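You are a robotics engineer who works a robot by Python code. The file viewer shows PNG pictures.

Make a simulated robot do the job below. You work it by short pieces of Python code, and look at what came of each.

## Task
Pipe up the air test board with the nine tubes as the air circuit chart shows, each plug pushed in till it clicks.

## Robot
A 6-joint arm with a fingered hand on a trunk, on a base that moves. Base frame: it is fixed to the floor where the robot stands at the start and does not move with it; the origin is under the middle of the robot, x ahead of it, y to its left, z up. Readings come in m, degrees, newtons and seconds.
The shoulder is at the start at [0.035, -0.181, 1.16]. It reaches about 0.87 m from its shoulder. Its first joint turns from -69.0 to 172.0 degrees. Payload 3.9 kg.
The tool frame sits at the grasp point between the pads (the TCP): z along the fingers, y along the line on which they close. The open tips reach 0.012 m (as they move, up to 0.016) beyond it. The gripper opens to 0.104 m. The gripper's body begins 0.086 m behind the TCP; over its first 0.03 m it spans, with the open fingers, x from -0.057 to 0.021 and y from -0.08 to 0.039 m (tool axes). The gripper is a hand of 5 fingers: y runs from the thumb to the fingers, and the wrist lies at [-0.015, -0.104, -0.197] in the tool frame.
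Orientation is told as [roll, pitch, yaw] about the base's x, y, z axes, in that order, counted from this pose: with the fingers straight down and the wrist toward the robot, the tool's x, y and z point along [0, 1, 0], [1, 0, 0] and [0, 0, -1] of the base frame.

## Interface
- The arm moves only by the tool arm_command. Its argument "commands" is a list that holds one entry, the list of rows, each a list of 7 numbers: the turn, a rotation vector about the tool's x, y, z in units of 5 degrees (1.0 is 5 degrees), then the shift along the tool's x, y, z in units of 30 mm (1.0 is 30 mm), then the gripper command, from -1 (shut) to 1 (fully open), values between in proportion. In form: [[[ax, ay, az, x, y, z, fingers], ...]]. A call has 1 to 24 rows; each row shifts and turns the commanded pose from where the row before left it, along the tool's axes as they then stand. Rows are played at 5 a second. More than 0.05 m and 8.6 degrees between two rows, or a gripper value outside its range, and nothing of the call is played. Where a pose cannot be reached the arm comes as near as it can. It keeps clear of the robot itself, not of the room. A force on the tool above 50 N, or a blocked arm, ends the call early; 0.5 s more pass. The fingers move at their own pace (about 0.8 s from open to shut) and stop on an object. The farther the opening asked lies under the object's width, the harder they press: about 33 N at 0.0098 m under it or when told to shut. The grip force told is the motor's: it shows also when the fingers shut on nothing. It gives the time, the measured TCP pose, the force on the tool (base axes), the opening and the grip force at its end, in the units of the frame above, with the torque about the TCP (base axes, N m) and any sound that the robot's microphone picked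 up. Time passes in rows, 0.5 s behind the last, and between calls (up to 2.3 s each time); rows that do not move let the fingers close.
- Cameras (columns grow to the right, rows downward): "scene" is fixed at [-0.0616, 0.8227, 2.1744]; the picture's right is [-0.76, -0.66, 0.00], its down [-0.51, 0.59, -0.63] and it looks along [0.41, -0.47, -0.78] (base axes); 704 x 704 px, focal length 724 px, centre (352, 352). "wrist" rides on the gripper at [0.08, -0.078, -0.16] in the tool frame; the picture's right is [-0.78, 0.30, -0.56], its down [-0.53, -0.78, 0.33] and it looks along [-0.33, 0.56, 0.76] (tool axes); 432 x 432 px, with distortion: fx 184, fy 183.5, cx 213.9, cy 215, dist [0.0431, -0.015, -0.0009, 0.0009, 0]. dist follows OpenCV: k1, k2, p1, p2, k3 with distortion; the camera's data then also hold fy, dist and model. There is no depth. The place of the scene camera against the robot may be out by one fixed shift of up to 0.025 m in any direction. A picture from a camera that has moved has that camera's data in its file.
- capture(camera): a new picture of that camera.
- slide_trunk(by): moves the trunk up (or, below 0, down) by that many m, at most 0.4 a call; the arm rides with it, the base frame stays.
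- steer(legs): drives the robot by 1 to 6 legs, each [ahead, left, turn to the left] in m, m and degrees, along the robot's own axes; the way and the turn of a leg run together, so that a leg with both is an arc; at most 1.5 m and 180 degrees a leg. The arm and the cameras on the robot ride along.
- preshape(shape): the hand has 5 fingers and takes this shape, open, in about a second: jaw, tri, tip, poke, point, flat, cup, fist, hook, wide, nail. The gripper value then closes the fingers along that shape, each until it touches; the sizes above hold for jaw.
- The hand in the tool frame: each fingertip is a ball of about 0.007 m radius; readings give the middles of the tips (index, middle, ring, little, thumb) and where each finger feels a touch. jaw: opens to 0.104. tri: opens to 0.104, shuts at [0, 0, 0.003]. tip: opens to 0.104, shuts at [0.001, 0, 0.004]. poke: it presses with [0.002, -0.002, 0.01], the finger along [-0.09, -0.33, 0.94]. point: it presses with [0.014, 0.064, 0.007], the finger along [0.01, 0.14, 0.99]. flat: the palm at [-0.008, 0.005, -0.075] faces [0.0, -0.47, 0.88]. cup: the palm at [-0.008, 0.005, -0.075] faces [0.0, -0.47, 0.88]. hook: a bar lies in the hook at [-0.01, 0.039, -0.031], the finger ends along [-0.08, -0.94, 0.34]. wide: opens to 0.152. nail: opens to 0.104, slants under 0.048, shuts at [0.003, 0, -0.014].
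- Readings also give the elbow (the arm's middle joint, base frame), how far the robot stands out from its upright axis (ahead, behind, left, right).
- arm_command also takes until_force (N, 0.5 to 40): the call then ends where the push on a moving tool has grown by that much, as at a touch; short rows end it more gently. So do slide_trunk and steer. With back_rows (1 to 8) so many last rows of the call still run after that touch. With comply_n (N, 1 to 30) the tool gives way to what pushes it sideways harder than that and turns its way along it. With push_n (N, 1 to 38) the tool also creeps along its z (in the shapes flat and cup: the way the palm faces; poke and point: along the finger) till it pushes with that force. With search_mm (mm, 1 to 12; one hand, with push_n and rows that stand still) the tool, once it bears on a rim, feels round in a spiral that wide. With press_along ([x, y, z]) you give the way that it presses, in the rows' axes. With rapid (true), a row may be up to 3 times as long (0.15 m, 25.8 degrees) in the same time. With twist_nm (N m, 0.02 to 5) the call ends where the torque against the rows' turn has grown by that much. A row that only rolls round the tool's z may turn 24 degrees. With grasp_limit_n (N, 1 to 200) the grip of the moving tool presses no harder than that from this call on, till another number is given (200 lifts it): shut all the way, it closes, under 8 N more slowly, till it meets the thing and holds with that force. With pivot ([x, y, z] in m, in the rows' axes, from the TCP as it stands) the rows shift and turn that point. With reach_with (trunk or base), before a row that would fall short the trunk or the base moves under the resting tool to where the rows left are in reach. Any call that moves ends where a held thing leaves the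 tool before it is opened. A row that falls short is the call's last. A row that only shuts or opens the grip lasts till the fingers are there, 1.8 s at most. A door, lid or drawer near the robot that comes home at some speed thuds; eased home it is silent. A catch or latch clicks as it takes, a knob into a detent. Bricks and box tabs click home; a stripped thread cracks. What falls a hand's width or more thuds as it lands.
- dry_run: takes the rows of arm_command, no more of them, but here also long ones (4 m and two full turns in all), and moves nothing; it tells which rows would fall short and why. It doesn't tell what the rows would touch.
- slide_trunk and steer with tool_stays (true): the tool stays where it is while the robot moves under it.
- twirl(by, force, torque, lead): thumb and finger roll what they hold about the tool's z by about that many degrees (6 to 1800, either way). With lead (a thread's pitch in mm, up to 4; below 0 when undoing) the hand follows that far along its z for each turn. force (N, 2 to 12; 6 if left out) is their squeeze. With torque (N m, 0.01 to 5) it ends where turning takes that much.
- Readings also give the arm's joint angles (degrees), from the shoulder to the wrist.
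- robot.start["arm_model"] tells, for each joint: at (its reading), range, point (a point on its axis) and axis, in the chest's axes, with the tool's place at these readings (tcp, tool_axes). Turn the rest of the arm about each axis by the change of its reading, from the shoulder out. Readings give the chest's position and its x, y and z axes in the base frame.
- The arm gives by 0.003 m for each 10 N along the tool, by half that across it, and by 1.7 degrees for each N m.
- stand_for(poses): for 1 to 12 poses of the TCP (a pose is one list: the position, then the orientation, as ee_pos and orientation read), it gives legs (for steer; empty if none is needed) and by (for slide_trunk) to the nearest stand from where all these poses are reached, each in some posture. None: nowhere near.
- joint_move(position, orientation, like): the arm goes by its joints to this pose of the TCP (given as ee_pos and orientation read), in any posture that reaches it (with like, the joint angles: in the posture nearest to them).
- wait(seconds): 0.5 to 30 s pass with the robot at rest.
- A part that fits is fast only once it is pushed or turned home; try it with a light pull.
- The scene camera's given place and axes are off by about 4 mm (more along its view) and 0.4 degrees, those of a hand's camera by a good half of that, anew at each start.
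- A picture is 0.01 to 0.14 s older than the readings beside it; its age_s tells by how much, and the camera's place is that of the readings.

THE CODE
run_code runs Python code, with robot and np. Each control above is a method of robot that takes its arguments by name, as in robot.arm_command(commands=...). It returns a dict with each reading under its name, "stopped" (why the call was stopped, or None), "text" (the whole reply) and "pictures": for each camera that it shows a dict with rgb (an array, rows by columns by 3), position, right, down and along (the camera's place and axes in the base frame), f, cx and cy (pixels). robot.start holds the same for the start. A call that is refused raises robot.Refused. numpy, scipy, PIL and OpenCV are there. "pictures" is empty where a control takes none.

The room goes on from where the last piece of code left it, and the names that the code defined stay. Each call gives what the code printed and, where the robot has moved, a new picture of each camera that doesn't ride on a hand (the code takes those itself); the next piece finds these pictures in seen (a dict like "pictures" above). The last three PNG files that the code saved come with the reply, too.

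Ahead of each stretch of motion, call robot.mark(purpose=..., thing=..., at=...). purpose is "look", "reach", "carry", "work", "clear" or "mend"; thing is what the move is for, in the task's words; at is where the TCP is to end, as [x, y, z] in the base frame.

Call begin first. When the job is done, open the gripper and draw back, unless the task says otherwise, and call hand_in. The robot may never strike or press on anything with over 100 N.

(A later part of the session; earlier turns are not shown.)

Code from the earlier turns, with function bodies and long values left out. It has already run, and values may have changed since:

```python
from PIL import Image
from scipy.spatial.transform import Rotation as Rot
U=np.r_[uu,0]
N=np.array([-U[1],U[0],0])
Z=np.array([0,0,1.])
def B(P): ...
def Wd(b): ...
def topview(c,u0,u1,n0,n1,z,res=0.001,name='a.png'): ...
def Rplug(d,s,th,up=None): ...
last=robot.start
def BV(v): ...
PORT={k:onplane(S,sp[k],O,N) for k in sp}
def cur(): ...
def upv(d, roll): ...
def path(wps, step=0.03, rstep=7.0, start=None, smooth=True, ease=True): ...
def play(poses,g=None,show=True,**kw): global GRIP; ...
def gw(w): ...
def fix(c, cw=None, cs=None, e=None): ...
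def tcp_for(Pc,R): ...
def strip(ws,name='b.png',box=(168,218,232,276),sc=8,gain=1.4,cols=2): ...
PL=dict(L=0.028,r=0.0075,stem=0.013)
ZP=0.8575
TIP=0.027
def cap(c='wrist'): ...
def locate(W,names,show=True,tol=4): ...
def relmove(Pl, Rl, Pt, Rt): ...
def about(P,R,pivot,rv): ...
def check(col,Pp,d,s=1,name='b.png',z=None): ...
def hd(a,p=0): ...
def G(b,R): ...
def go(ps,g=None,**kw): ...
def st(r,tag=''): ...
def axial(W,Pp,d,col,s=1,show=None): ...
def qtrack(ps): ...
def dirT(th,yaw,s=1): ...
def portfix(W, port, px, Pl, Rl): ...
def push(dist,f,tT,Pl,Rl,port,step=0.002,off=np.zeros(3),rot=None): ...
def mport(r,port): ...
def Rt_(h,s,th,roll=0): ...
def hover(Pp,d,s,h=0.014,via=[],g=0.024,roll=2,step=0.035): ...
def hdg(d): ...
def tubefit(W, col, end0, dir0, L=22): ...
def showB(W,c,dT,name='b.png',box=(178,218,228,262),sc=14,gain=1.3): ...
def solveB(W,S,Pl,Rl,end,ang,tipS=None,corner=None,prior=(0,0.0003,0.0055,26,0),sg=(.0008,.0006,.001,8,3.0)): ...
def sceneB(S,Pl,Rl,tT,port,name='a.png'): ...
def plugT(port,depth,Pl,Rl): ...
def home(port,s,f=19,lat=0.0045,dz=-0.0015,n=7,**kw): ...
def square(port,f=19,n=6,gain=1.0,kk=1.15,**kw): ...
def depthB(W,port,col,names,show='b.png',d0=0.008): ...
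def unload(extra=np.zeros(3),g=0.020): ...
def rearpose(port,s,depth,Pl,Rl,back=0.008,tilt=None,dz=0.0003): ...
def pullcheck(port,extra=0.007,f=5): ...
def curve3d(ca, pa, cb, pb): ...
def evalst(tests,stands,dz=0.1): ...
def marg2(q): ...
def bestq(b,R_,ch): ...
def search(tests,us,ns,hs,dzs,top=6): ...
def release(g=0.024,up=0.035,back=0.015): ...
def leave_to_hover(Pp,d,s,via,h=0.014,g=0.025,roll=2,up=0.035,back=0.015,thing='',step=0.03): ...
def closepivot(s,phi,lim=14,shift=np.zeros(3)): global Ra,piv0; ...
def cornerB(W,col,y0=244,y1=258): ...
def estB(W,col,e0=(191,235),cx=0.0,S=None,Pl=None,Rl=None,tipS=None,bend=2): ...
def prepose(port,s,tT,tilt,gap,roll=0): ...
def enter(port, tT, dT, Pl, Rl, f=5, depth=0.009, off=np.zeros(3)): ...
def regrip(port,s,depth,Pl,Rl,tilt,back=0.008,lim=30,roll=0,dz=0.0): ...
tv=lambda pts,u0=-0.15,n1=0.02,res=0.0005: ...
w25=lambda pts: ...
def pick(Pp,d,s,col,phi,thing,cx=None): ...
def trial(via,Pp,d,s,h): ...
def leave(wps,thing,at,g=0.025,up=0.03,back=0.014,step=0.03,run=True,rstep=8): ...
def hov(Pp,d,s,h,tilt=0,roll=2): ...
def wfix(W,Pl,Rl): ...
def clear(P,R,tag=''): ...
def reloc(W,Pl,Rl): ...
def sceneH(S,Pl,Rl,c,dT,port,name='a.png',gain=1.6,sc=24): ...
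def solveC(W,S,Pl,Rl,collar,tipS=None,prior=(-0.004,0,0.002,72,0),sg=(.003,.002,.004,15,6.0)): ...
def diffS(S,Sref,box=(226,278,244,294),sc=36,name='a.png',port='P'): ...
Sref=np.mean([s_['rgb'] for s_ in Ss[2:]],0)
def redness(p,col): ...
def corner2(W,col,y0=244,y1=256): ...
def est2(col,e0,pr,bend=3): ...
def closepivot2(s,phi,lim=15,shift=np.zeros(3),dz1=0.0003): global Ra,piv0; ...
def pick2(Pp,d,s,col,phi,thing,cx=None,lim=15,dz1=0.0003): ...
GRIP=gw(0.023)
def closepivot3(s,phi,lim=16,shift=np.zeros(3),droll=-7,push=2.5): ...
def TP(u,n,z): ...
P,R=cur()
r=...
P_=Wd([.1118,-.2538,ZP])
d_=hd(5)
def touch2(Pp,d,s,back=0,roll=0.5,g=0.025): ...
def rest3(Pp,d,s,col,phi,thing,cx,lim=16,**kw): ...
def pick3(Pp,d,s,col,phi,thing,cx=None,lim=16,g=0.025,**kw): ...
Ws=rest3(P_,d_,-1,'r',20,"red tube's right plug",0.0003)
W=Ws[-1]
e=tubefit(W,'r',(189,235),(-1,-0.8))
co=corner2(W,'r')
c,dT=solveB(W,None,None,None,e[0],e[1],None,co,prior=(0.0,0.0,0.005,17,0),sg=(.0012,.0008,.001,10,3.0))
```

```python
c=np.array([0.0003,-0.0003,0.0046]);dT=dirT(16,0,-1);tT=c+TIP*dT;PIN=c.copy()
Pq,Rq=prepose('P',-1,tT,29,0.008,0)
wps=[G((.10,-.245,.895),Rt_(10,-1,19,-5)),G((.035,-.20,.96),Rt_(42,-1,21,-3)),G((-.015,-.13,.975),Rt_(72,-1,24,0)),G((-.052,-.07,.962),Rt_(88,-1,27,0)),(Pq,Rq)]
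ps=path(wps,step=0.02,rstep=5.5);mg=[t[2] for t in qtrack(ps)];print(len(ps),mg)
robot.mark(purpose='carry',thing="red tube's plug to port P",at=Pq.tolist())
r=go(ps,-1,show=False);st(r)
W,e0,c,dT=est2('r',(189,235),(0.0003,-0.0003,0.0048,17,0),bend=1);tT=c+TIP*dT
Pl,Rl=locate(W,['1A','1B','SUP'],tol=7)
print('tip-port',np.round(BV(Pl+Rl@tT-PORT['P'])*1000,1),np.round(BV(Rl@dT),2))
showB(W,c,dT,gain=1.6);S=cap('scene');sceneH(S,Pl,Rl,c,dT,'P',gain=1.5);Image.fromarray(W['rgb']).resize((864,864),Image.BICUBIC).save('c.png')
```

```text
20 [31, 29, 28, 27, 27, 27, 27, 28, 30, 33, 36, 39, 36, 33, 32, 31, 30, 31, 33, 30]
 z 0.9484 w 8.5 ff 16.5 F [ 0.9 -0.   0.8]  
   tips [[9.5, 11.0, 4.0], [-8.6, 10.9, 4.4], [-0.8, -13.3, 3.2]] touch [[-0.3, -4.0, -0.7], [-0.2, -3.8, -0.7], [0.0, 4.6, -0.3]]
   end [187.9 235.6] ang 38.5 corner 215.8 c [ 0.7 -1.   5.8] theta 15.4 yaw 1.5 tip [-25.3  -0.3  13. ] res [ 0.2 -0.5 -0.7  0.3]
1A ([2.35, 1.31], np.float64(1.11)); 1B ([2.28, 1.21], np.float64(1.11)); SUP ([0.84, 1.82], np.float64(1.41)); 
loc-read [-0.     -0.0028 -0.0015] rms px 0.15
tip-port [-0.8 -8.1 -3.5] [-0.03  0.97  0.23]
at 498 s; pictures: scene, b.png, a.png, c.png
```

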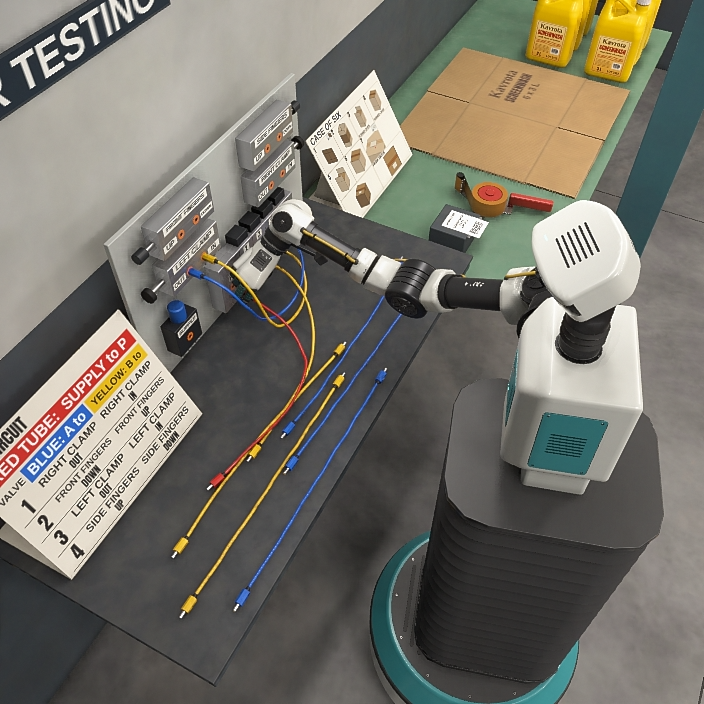

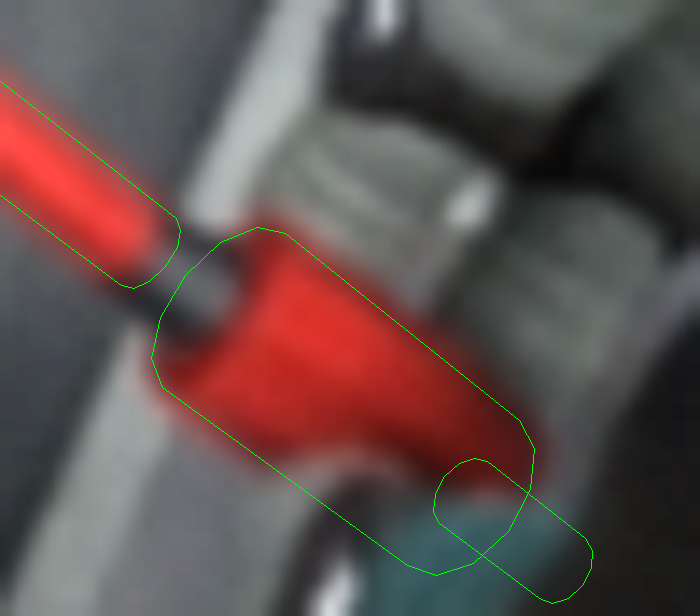

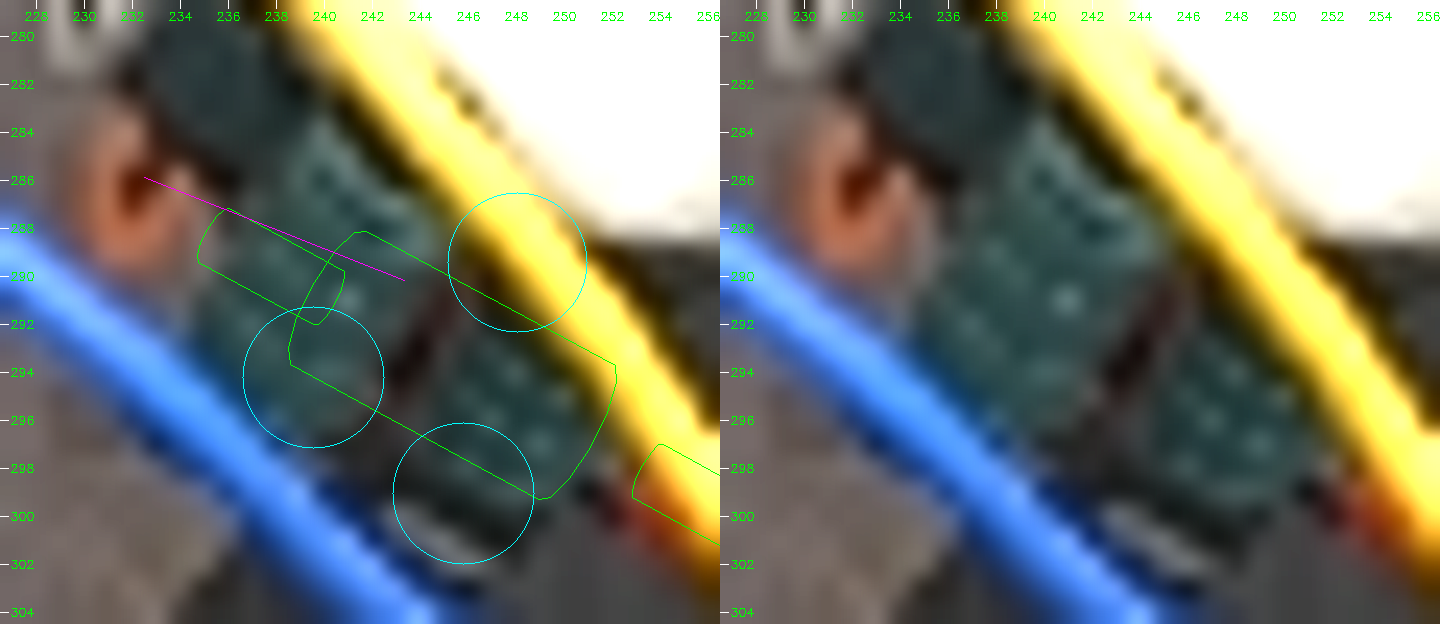

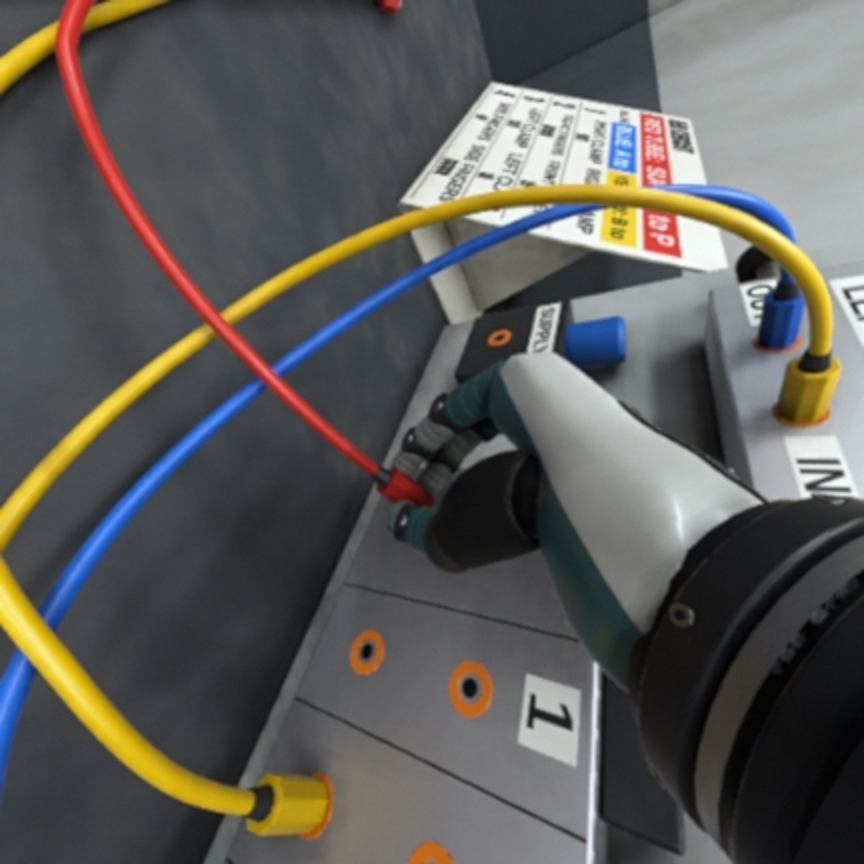

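```python
robot.mark(purpose='work',thing="red tube's plug into port P",at=(PORT['P']-0.02*N).tolist())
P0_=PORT['P']-Rl@tT
wp=[P0_-0.005*N,P0_-0.003*N,P0_-0.001*N,P0_+0.001*N,P0_+0.003*N+0.0005*Z,P0_+0.005*N+0.0015*Z,P0_+0.0065*N+0.0025*Z]
r=play([relmove(Pl,Rl,p,Rl) for p in wp],-1,until_force=4,show=False);st(r,'mouth');mport(r,'P');print(r.get('touch'))
W,e0,c2,dT2=est2('r',e0,(0.0003,-0.0003,0.0048,17,0),bend=1)
Pl,Rl=locate(W,['1A','1B','SUP'],tol=7)
print('tip-port',np.round(BV(Pl+Rl@tT-PORT['P'])*1000,1),'new',np.round(BV(Pl+Rl@(c2+TIP*dT2)-PORT['P'])*1000,1))
showB(W,c,dT,gain=1.6);S=cap('scene');diffS(S,Sref)
```

```text
mouth z 0.9508 w 8.4 ff 15.7 F [ 0.6 -2.  -0.6] stopped in row 6: the force on the tool changed by 
   tips [[9.5, 11.0, 4.0], [-9.2, 9.5, 4.4], [0.6, -13.1, 2.8]] touch [[-0.2, -4.4, -0.3], [0.7, -3.3, 0.0], [0.1, 4.9, 0.5]]
   tcp-port [ -2.4 -26.4  -0.3] M_port [ 0.    0.03 -0.01] o [-28.6, 0.1, 103.9] t 500.3 heard None
[[0.0093, 0.0066, 0.0037], [-0.0085, 0.0062, 0.0044], None, None, [0.0007, -0.0082, 0.0033]]
   end [187.2 234.8] ang 39.9 corner 216.1 c [ 1.  -0.9  5.7] theta 12.5 yaw 0.0 tip [-25.4  -0.9  11.5] res [ 0.4 -0.3 -1.2  0.2]
1A ([2.8, 2.05], np.float64(1.12)); 1B ([2.08, 1.6], np.float64(1.12)); SUP ([0.97, 1.18], np.float64(1.41)); 
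loc-read [ 0.002  -0.001  -0.0009] rms px 0.14
tip-port [-0.2  1.  -0.5] new [0.4 0.3 0.8]
at 501 s; pictures: scene, b.png, a.png
```

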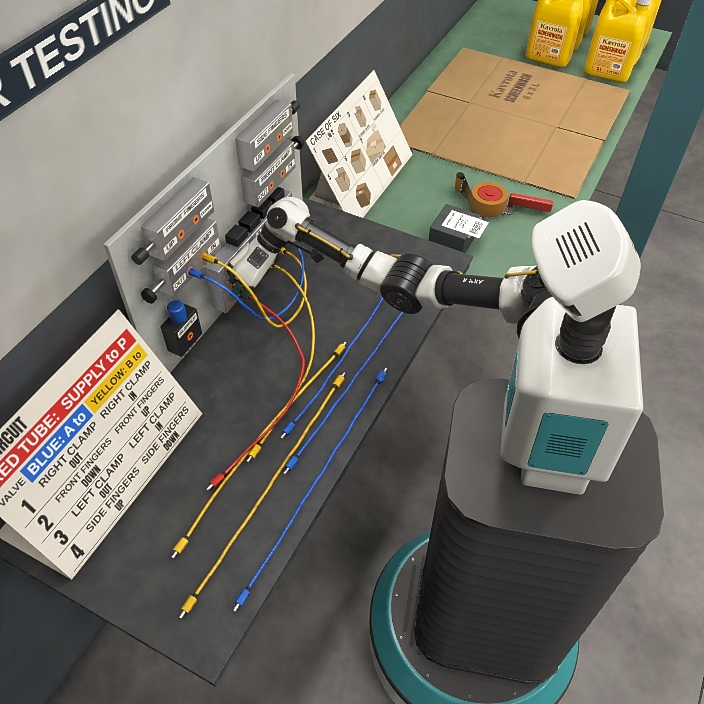

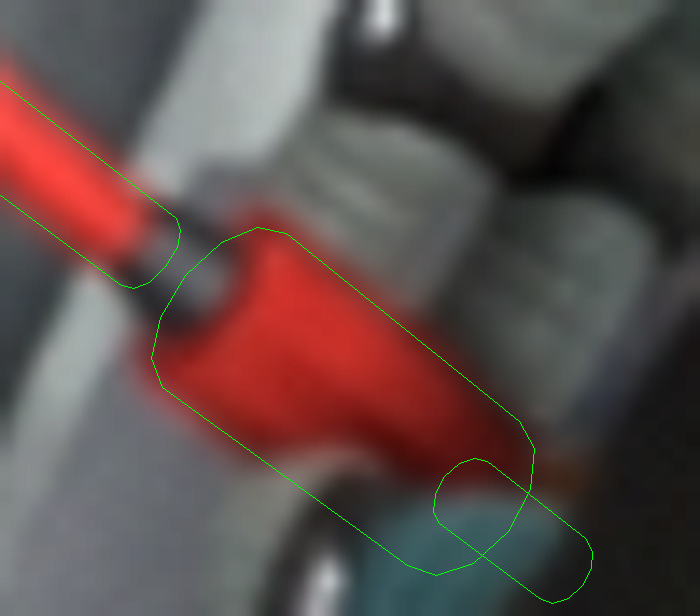

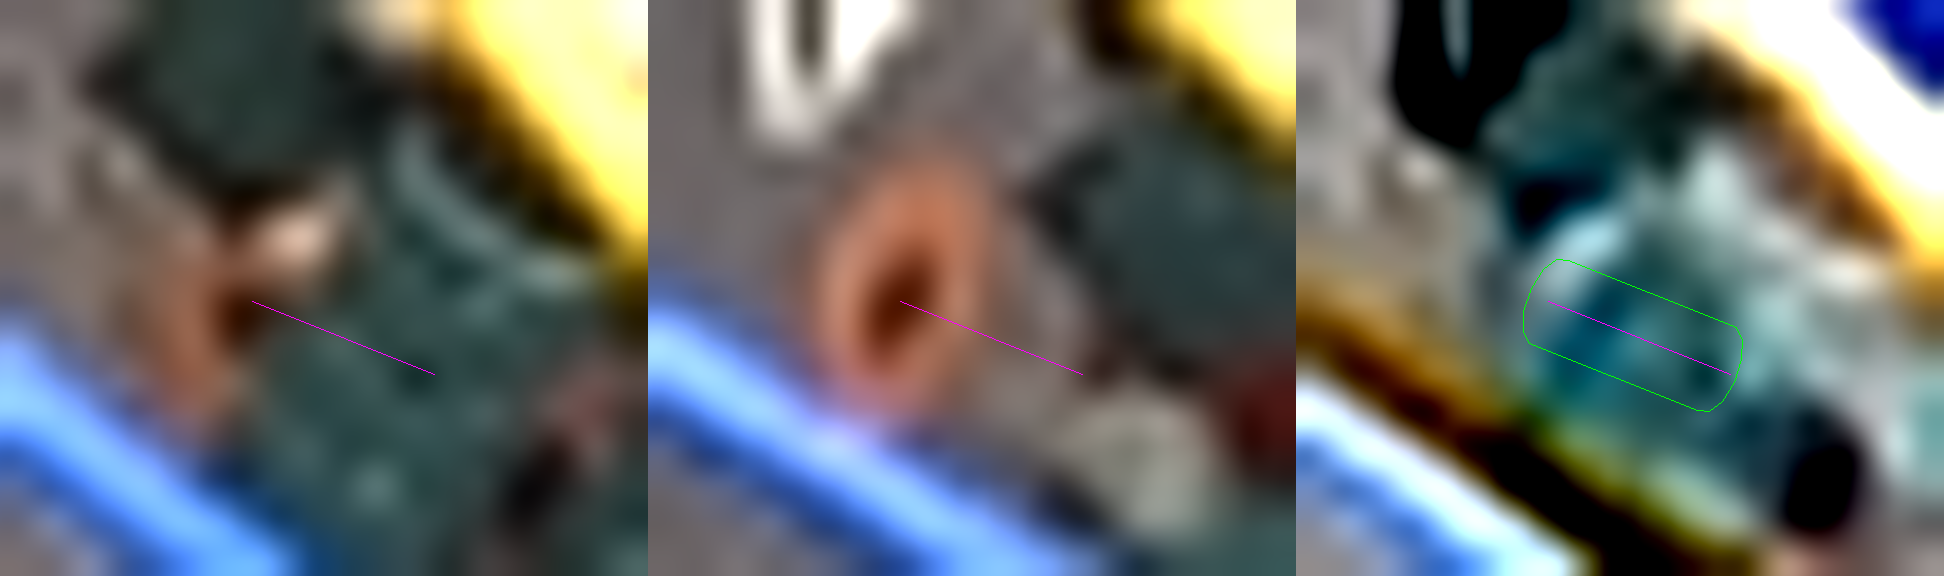

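```python
P,R=cur();k=np.array([.3,.6,.9,1,1])
r=play([(P+0.0045*Z*a,R) for a in k],-1,push_n=5,press_along=(R.T@N).tolist(),show=False);st(r,'level');mport(r,'P');print(r.get('touch'))
W,e0,c2,dT2=est2('r',e0,(0.0008,-0.0005,0.0052,19,0),bend=1)
Pl,Rl=locate(W,['1A','1B','SUP'],tol=7)
print('tip-port',np.round(BV(Pl+Rl@tT-PORT['P'])*1000,1),'new',np.round(BV(Pl+Rl@(c2+TIP*dT2)-PORT['P'])*1000,1),np.round(BV(Rl@dT2),2))
showB(W,c2,dT2,gain=1.6);S=cap('scene');diffS(S,Sref)
```

```text
level z 0.9526 w 8.8 ff 16.1 F [-1.1 -3.3 -2.1]  
   tips [[9.5, 11.0, 4.0], [-8.6, 11.0, 3.7], [0.6, -13.1, 2.8]] touch [[-1.3, -3.8, 0.2], [0.7, -5.0, 0.7], [0.6, 4.9, 1.0]]
   tcp-port [  0.2 -25.8   1.5] M_port [ 0.03 -0.01  0.01] o [-28.4, 0.2, 104.1] t 502.2 heard None
[[0.0082, 0.0072, 0.0042], [-0.0079, 0.006, 0.0044], None, None, [0.0012, -0.0082, 0.0038]]
   end [187.7 234.5] ang 42.3 corner 216.7 c [ 0.8 -0.8  5.4] theta 12.2 yaw -1.1 tip [-25.6  -1.3  11.1] res [ 0.4 -0.2 -1.7 -0.4]
1A ([3.35, 0.11], np.float64(1.11)); 1B ([2.85, 0.11], np.float64(1.11)); SUP ([1.15, 0.88], np.float64(1.43)); 
loc-read [-0.0006 -0.0014 -0.0006] rms px 0.15
tip-port [-0.2  1.2  1.5] new [0.8 0.6 3.3] [0.01 0.96 0.28]
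at 502 s; pictures: scene, b.png, a.png
```

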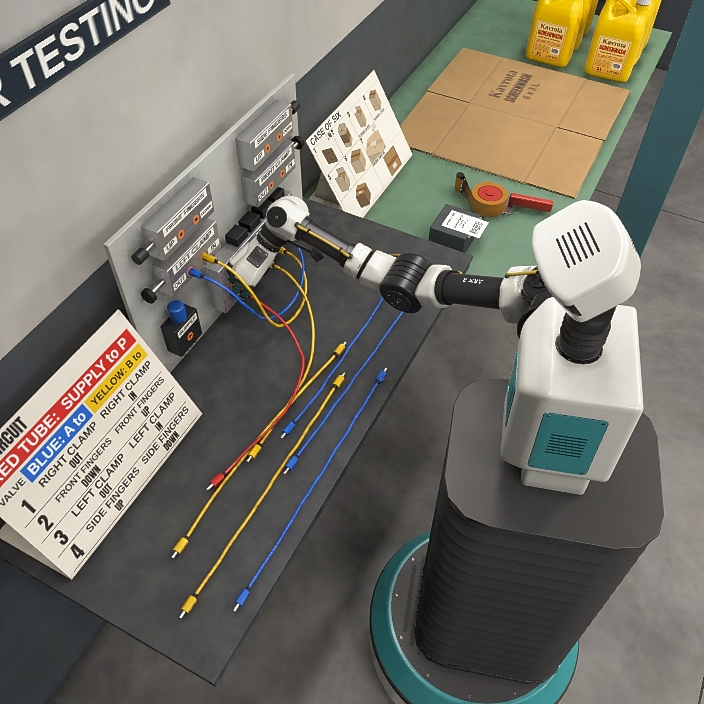

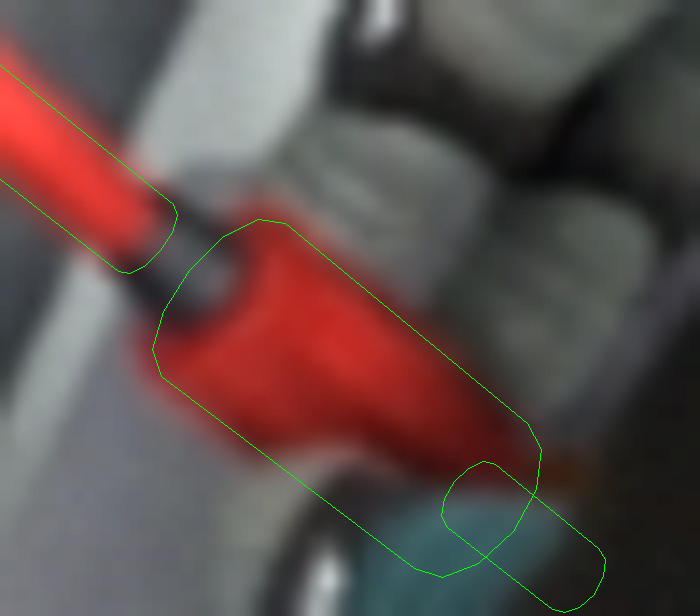

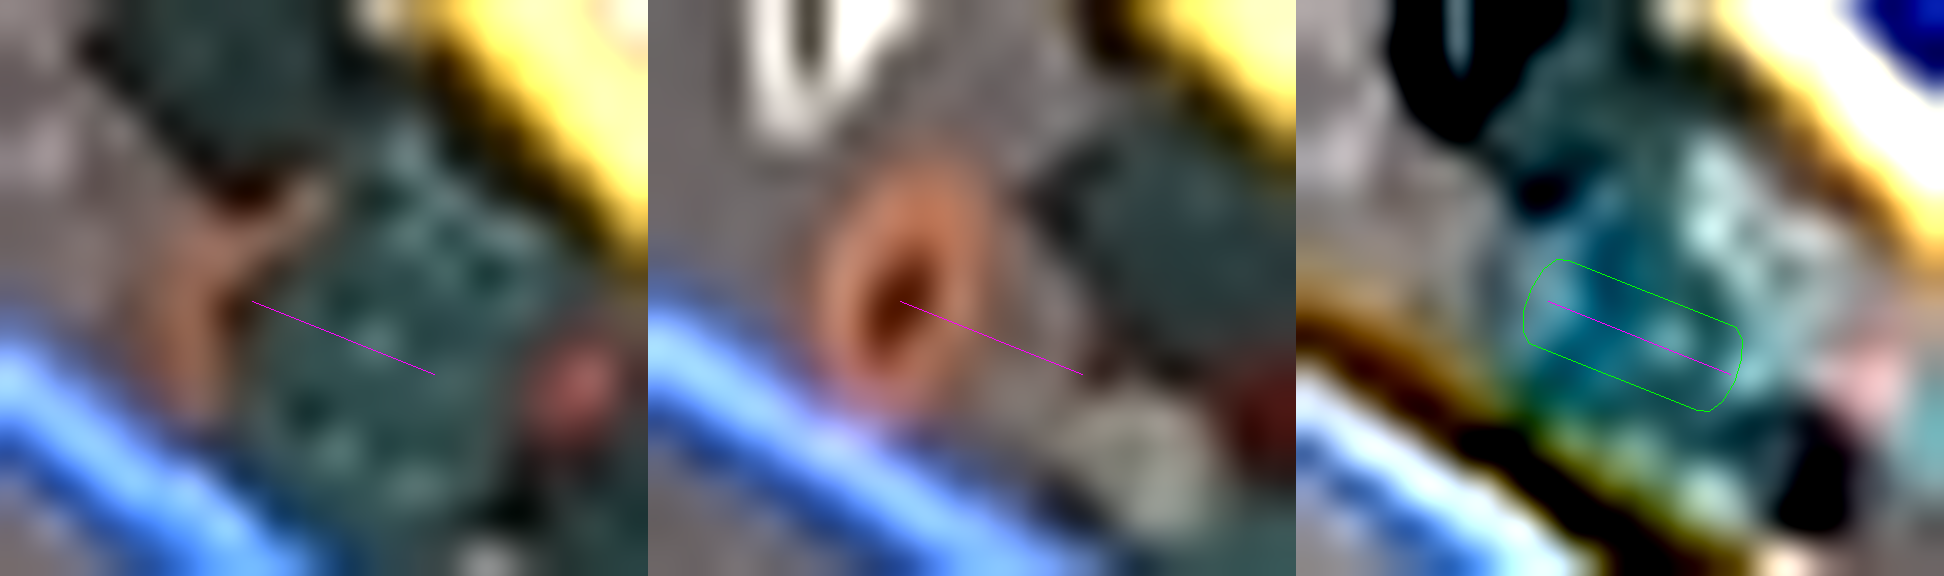

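```python
for nm,Wk in zip(('close','pivot','firm'),Ws):
    e=tubefit(Wk,'r',(188,236),(-1,-0.7),L=10);co=corner2(Wk,'r',240,260)
    print(nm,'tcp z %.4f'%Wk['tcp'][2],'end',np.round(e[0],1),'ang %.1f'%e[1],'corner %.1f'%co,'corner(244-256) %.1f'%corner2(Wk,'r'))
    solveB(Wk,None,None,None,e[0],e[1],None,corner2(Wk,'r'),prior=(0.0003,-0.0005,0.0048,10,0),sg=(.001,.0007,.001,10,2.5))
ims=[showB(Ws[0],np.array([0.0003,-0.0008,0.0046]),dirT(0,0,-1),None,box=(176,222,226,262),sc=12),showB(Ws[1],np.array([0.0003,-0.0005,0.0051]),dirT(12,0,-1),None,box=(176,222,226,262),sc=12,gain=1.8),showB(Ws[1],np.array([0.001,-0.0005,0.0066]),dirT(19.6,0,-1),None,box=(176,222,226,262),sc=12,gain=1.8)]
Image.fromarray(np.hstack(ims)).save('b.png');print(PL,TIP)
```

```text
close tcp z 0.8636 end [185.9 235.4] ang 34.3 corner 217.8 corner(244-256) 217.8
c [ 0.5 -0.7  5. ] theta 2.6 yaw -0.1 tip [-26.5  -0.8   6.2] res [ 0.3 -0.1 -0.7 -0.2]
pivot tcp z 0.8649 end [187.8 234.7] ang 41.7 corner 216.7 corner(244-256) 216.8
c [ 0.5 -0.9  5.2] theta 11.4 yaw -0.8 tip [-26.   -1.3  10.5] res [ 0.3 -0.2 -1.4 -0.1]
firm tcp z 0.8691 end [187.7 234.5] ang 40.8 corner 216.8 corner(244-256) 216.8
c [ 0.6 -0.7  5.1] theta 11.0 yaw -0.9 tip [-25.9  -1.2  10.3] res [ 0.2 -0.1 -1.1 -0.1]
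{'L': 0.028, 'r': 0.0075, 'stem': 0.013} 0.027
at 502 s; pictures: b.png
```

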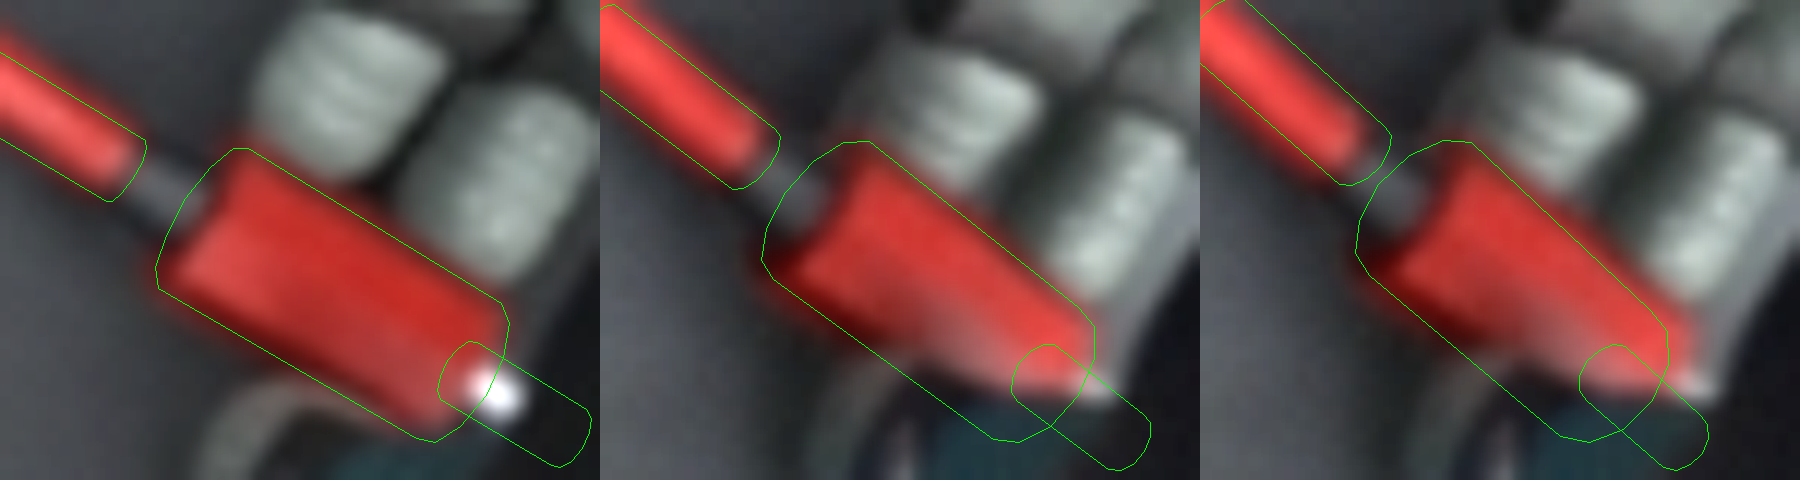

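```python
def look(port,col,names,pr,e0_):
    global W,Pl,Rl
    W,e,c_,d_=est2(col,e0_,pr,bend=1);Pl,Rl=locate(W,names,tol=7,show=False)
    print('      tip-port',np.round(BV(Pl+Rl@(c_+TIP*d_)-PORT[port])*1000,1),'dir',np.round(BV(Rl@d_),2),'tcp',np.round(BV(Pl-PORT[port])*1000,1));return e,c_,d_
P,R=cur();k=np.array([.35,.65,.9,1,1])
r=play([(P-0.0068*Z*a-0.0015*U*a,R) for a in k],-1,push_n=2.5,press_along=(R.T@N).tolist(),show=False);st(r,'slide');mport(r,'P')
e0,c2,dT2=look('P','r',['1A','1B','SUP'],(0.0008,-0.0007,0.0052,13,0),e0)
showB(W,c2,dT2,gain=1.6);S=cap('scene');diffS(S,Sref)
```

```text
slide z 0.9487 w 8.9 ff 16.1 F [-0.6 -1.1  0.6]  
   tips [[9.5, 11.0, 4.0], [-8.6, 11.0, 3.7], [-0.3, -13.4, 2.6]] touch [[-0.8, -3.3, 0.1], [0.3, -4.3, 0.1], [0.2, 5.6, 0.2]]
   tcp-port [ -1.4 -23.3  -2.4] M_port [-0.04 -0.04 -0.02] o [-28.7, 0.1, 103.9] t 503.7 heard None
   end [187.3 235.2] ang 39.6 corner 215.3 c [ 1.3 -1.3  6. ] theta 14.9 yaw 0.5 tip [-24.8  -1.   12.9] res [ 0.2 -0.3 -0.8  0.3]

      tip-port [-0.6  1.8 -2.9] dir [-0.01  0.97  0.24] tcp [ -1.5 -26.2  -3.5]
at 504 s; pictures: scene, b.png, a.png
```

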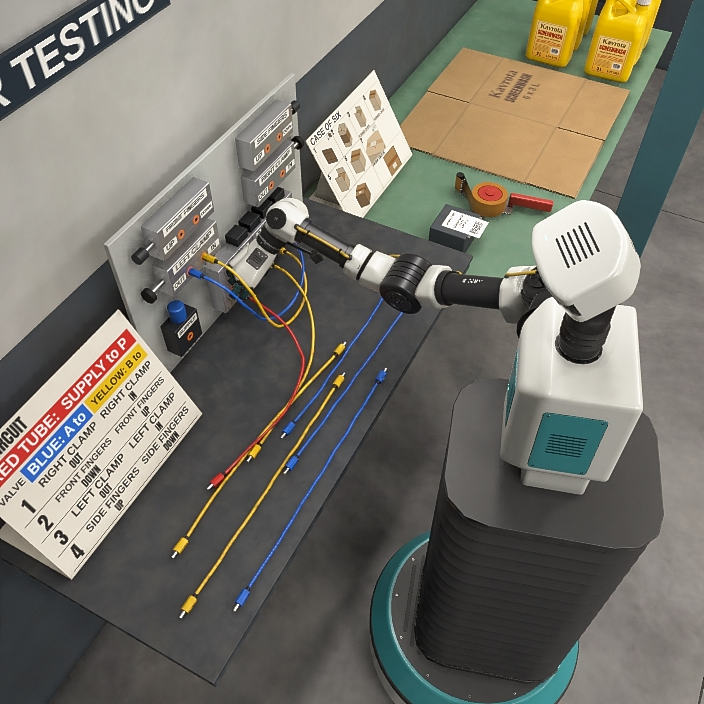

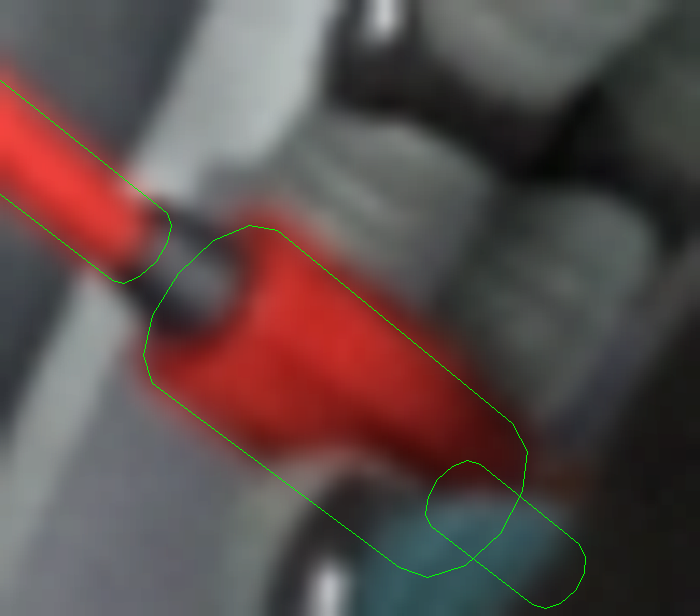

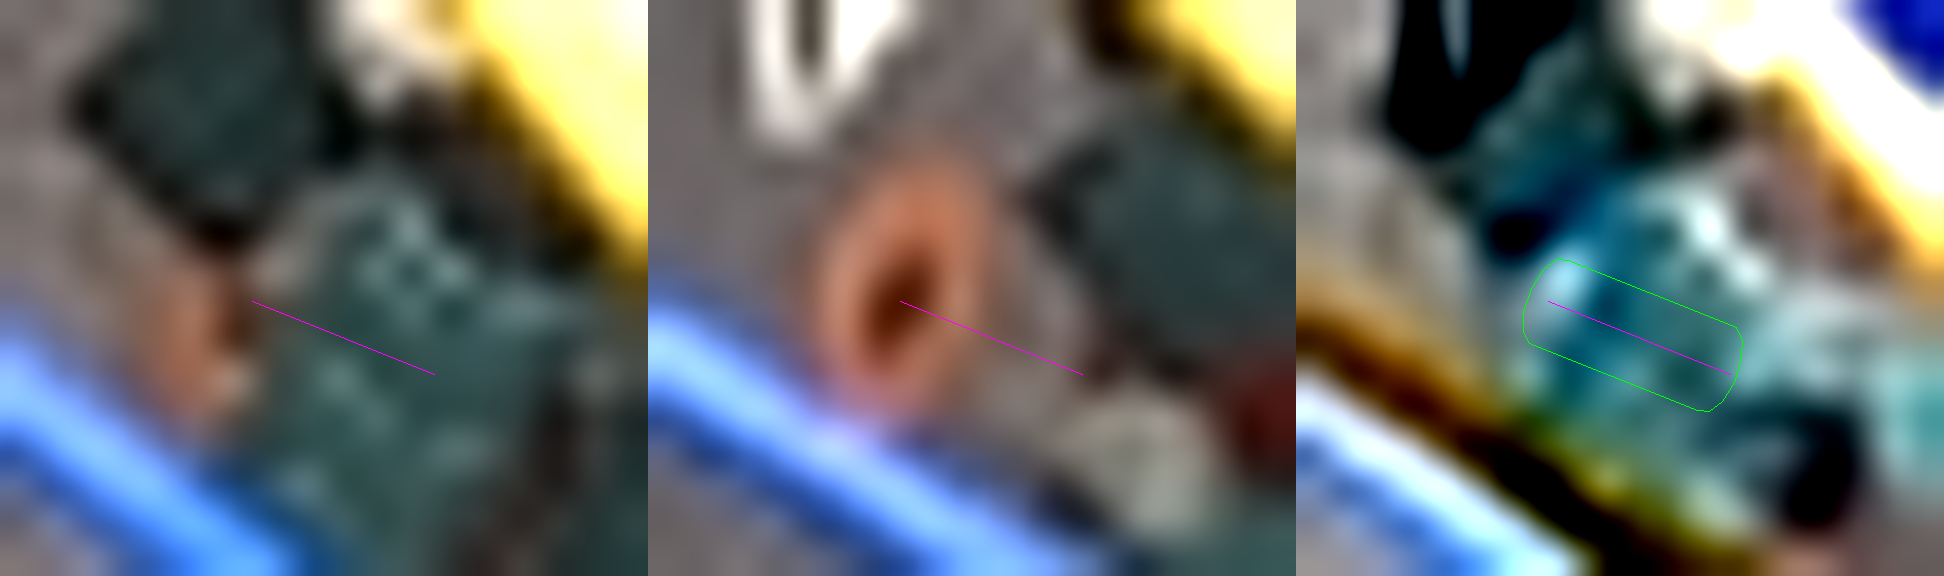

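```python
P,R=cur();piv=P+R@c2;ps=[]
for a,t in ((0,0),(.2,0),(.4,0),(.6,1),(.8,2),(1,3),(1,3),(1,3)):
    p,R_=about(P,R,piv,U*t);ps.append((p+0.0085*Z*a+0.0008*U*a,R_))
r=play(ps,-1,push_n=6,press_along=(R.T@N).tolist(),show=False);st(r,'level');mport(r,'P');print(r.get('touch'))
e0,c2,dT2=look('P','r',['1A','1B','SUP'],(0.0012,-0.0007,0.0052,26,0),e0)
showB(W,c2,dT2,gain=1.6);S=cap('scene');diffS(S,Sref)
```

```text
level z 0.9569 w 8.9 ff 16.3 F [ 0.1 -4.1 -0.3]  
   tips [[9.5, 11.0, 4.0], [-8.4, 10.0, 3.1], [-0.5, -12.4, 3.3]] touch [[-0.4, -4.0, -1.2], [1.5, -3.2, 3.0], [1.0, 4.1, -0.9]]
   tcp-port [ -1.2 -21.4   5.8] M_port [-0.   -0.    0.01] o [-31.8, 0.2, 103.9] t 505.6 heard None
[[0.0091, 0.007, 0.0028], [-0.0069, 0.0068, 0.0061], None, None, [0.0005, -0.0083, 0.0024]]
   end [191.4 233.6] ang 48.7 corner 216.9 c [ 0.1 -0.6  4.4] theta 21.1 yaw -2.0 tip [-25.1  -1.5  14.1] res [ 0.2 -0.1 -1.5 -1. ]

      tip-port [0.7 4.8 5.7] dir [0.03 0.98 0.19] tcp [ -0.8 -23.9   4.4]
at 506 s; pictures: scene, b.png, a.png
```

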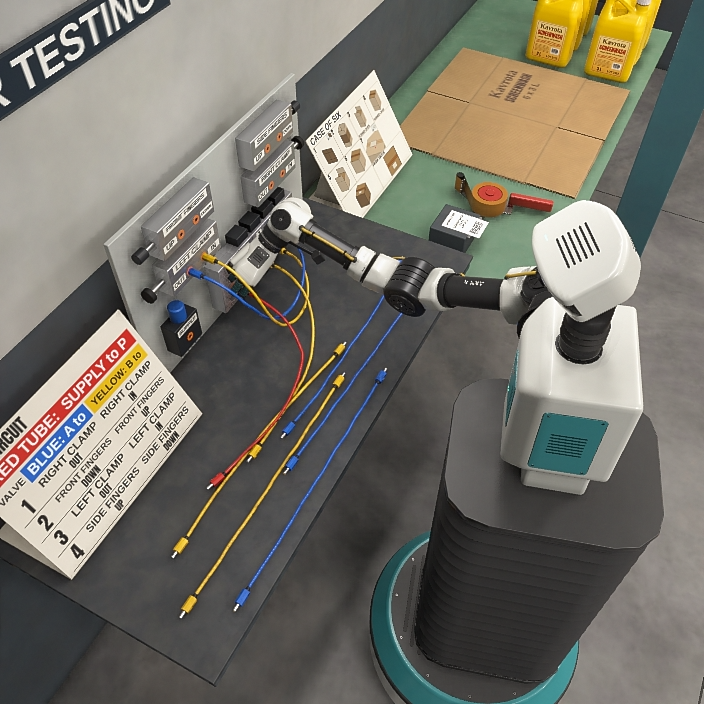

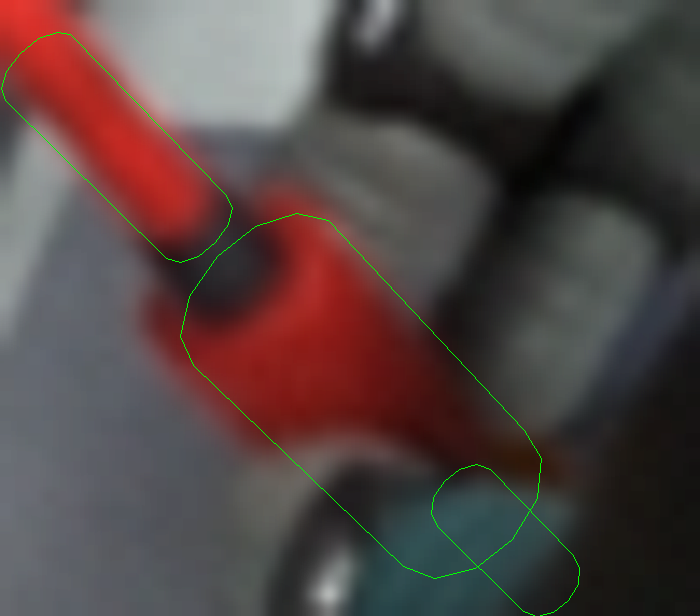

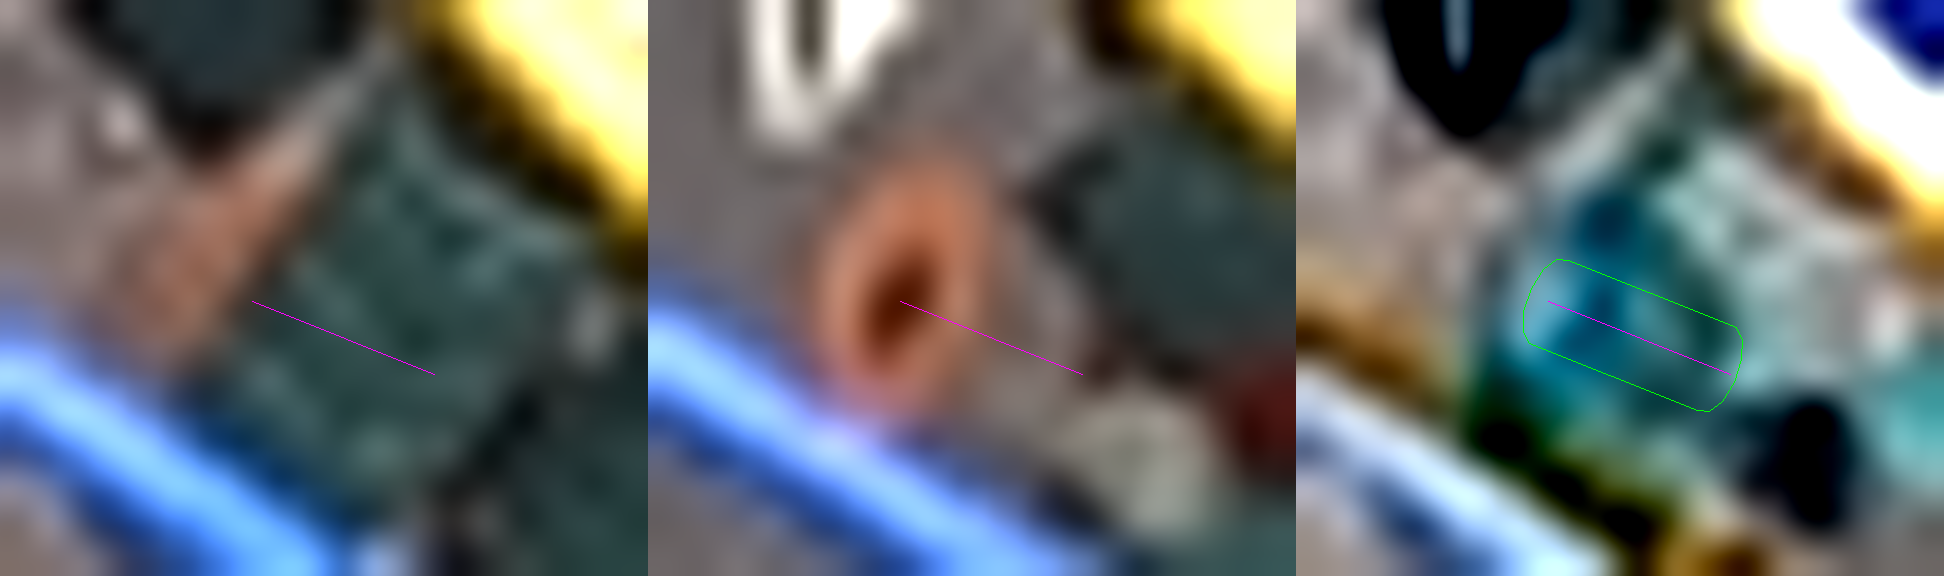

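```python
P,R=cur();piv=P+R@np.array([0.0012,-0.0006,0.0053]);ps=[]
for a,t in ((.3,1),(.6,2),(1,3),(1,3),(1,3)):
    p,R_=about(P,R,piv,U*t);ps.append((p+0.0012*U*a-0.0005*Z*a,R_))
r=play(ps,-1,push_n=10,press_along=(R.T@N).tolist(),show=False);st(r,'push');mport(r,'P');print(r.get('touch'))
W=cap();Pl,Rl=depthB(W,'P','r',['1A','1B','SUP'],show=None);print('tcp',np.round(BV(Pl-PORT['P'])*1000,1));showB(W,*plugT('P',0.006,Pl,Rl),gain=1.6)
```

```text
push z 0.9571 w 9.4 ff 16.0 F [-1.5 -6.4  1.4]  
   tips [[9.5, 11.0, 4.0], [-8.4, 10.0, 3.1], [-0.1, -11.5, 3.2]] touch [[-0.2, -3.8, -0.5], [0.9, -3.3, 3.0], [1.5, 4.7, -0.5]]
   tcp-port [  0.6 -19.7   6. ] M_port [-0.02 -0.02 -0.01] o [-34.6, 0.0, 104.2] t 507.2 heard None
[[0.0093, 0.0072, 0.0035], [-0.0075, 0.0067, 0.0061], None, None, [0.0014, -0.0068, 0.0027]]

collar end [191.7 233.9] ang 51.5 pred ang 55.4 [(4.0, [193.5, 230.8]), (7.0, [194.8, 232.6]), (10.0, [196.0, 234.4]), (13.0, [197.1, 236.1])]
tcp [ -0.  -20.6   3.9]
at 507 s; pictures: scene, b.png
```

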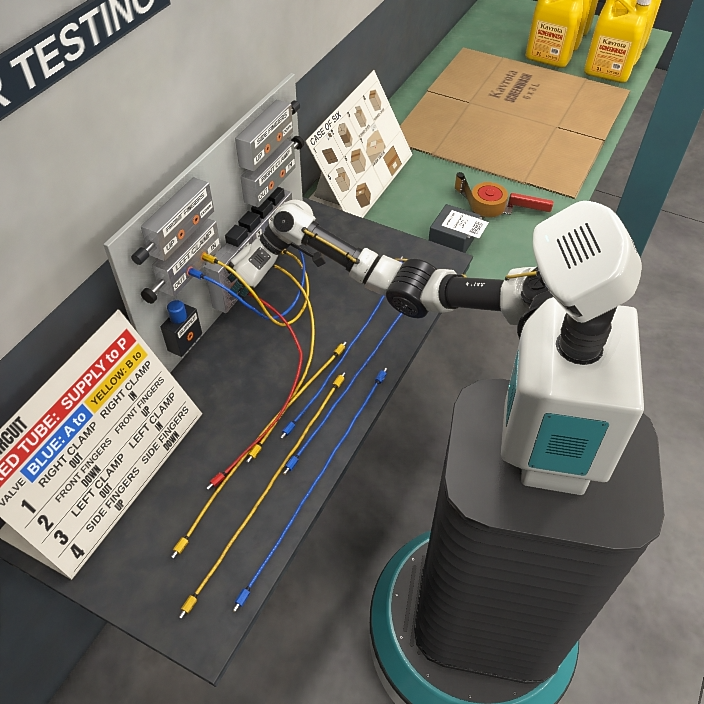

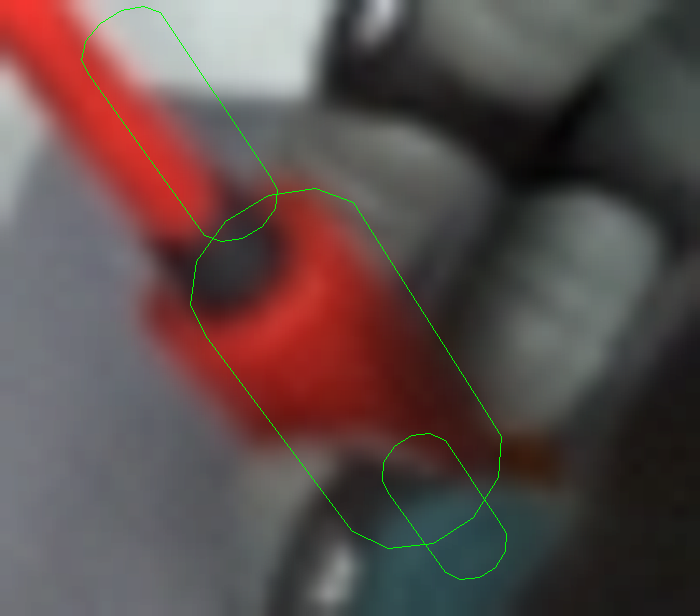

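```python
def regrip_open(port,s,depth,Pl,Rl,tilt,back=0.008,roll=0,dz=0.0,du=0.0,g=0.022):
    r=last;P,R=cur();F=BV(np.array(r['wrist_force']));v=(U*F[0]*0.0008+N*F[1]*0.00052+Z*F[2]*0.0005)*(np.linalg.norm(F)>2.5)
    R_=Rt_(90,s,tilt,roll);Pt=PORT[port]+(depth-TIP-back)*N+dz*Z+du*U-R_@np.array([0,-0.0005,0.0037]);P2,R2=relmove(Pl,Rl,Pt,R_)
    ps=[(P,R)]+path([(P2,R2)],step=0.008,rstep=5,ease=False)
    r=play([ps[0]]+[(p+v,q) for p,q in ps[1:]],gw(g),show=False);st(r,'regrip');mport(r,port);return r
r=regrip_open('P',-1,0.0065,Pl,Rl,38,du=0.001,dz=-0.001)
W=cap();Pl,Rl=depthB(W,'P','r',['1A','1B','SUP'],show=None);print('tcp',np.round(BV(Pl-PORT['P'])*1000,1));showB(W,*plugT('P',0.006,Pl,Rl),gain=1.6)
```

```text
regrip z 0.9567 w 23.7 ff 0.0 F [ 0.1 -1.  -0.6]  
   tips [[7.9, 18.1, 3.9], [-8.3, 17.9, 2.7], [-0.3, -18.6, 2.8]] touch [None, None, None]
   tcp-port [  0.7 -31.5   5.6] M_port [ 0.04 -0.03 -0.01] o [-38.1, 0.2, 103.2] t 509.5 heard None

collar end [198.2 241.2] ang 53.8 pred ang 58.1 [(4.0, [199.4, 238.6]), (7.0, [200.3, 240.2]), (10.0, [201.3, 241.7]), (13.0, [202.2, 243.2])]
tcp [ -0.1 -33.7   3.7]
at 510 s; pictures: scene, b.png
```

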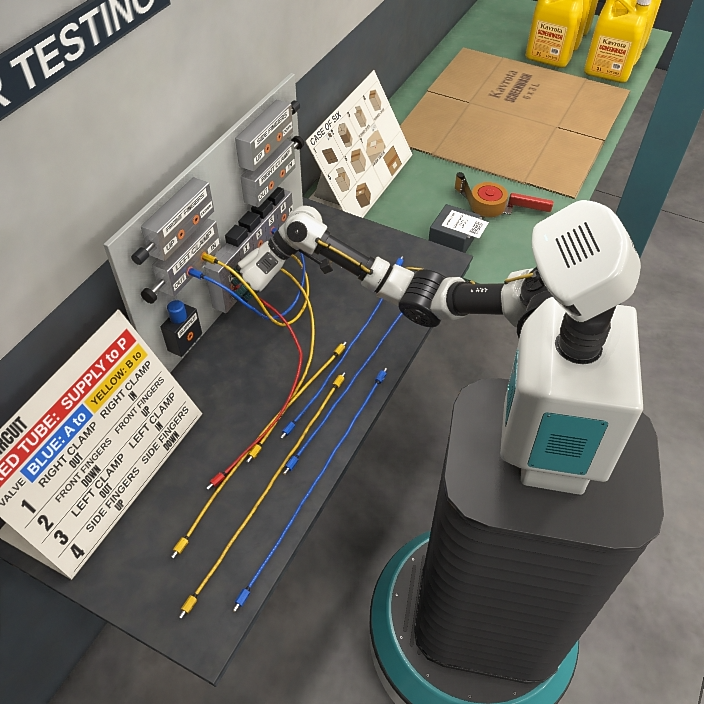

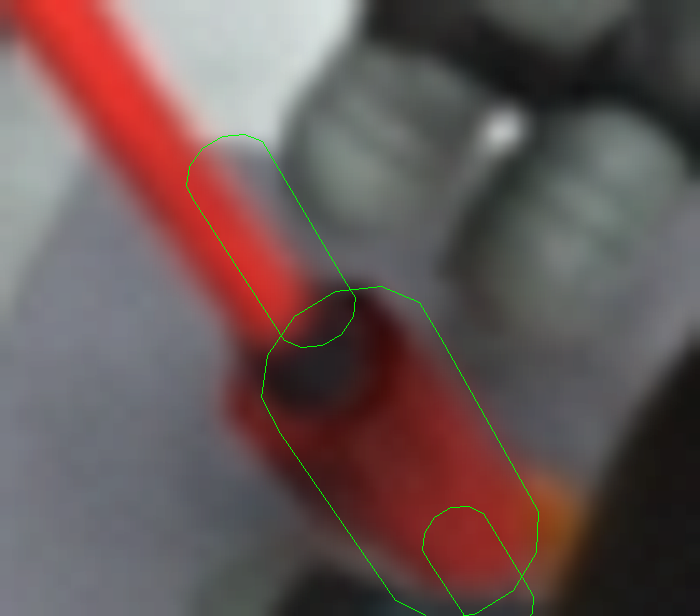

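```python
P,R=cur();P1=P+0.003*N-0.0018*Z+0.0007*U
r=play([(P1,R)]*2,[GRIP,-1],grasp_limit_n=30,show=False);st(r,'grip');mport(r,'P')
r=home('P',-1,f=24,lat=0.0055,dz=-0.0015,n=8)
W=cap();Pl,Rl=depthB(W,'P','r',['1A','1B','SUP'])
```

```text
grip z 0.9549 w 8.8 ff 29.8 F [-0.7  2.   1.3]  
   tips [[7.2, 10.6, 4.6], [-4.9, 11.3, 3.5], [0.9, -10.5, 1.9]] touch [[0.3, -2.2, -2.2], [-0.3, -2.7, 2.2], [-1.2, 3.4, 0.4]]
   tcp-port [  0.2 -28.1   3.8] M_port [-0.01  0.01 -0.02] o [-38.1, 0.1, 103.2] t 511.2 heard None
home z 0.9558 w 9.3 ff 30.3 F [ -5.2 -22.5   4.6]  
   tips [[8.3, 12.7, 3.8], [-5.5, 13.1, 3.3], [0.9, -8.7, 0.9]] touch [[-0.1, -3.8, -0.4], [2.7, -4.3, 2.6], [2.5, 4.0, 1.0]]
   tcp-port [  3.7 -24.3   4.7] M_port [-0.04  0.02 -0.03] o [-37.6, -0.2, 103.9] t 513.0 heard None

collar end [196.7 236.3] ang 53.4 pred ang 59.2 [(4.0, [198.4, 232.5]), (7.0, [199.4, 234.2]), (10.0, [200.4, 235.8]), (13.0, [201.4, 237.4])]
at 513 s; pictures: scene, b.png
```

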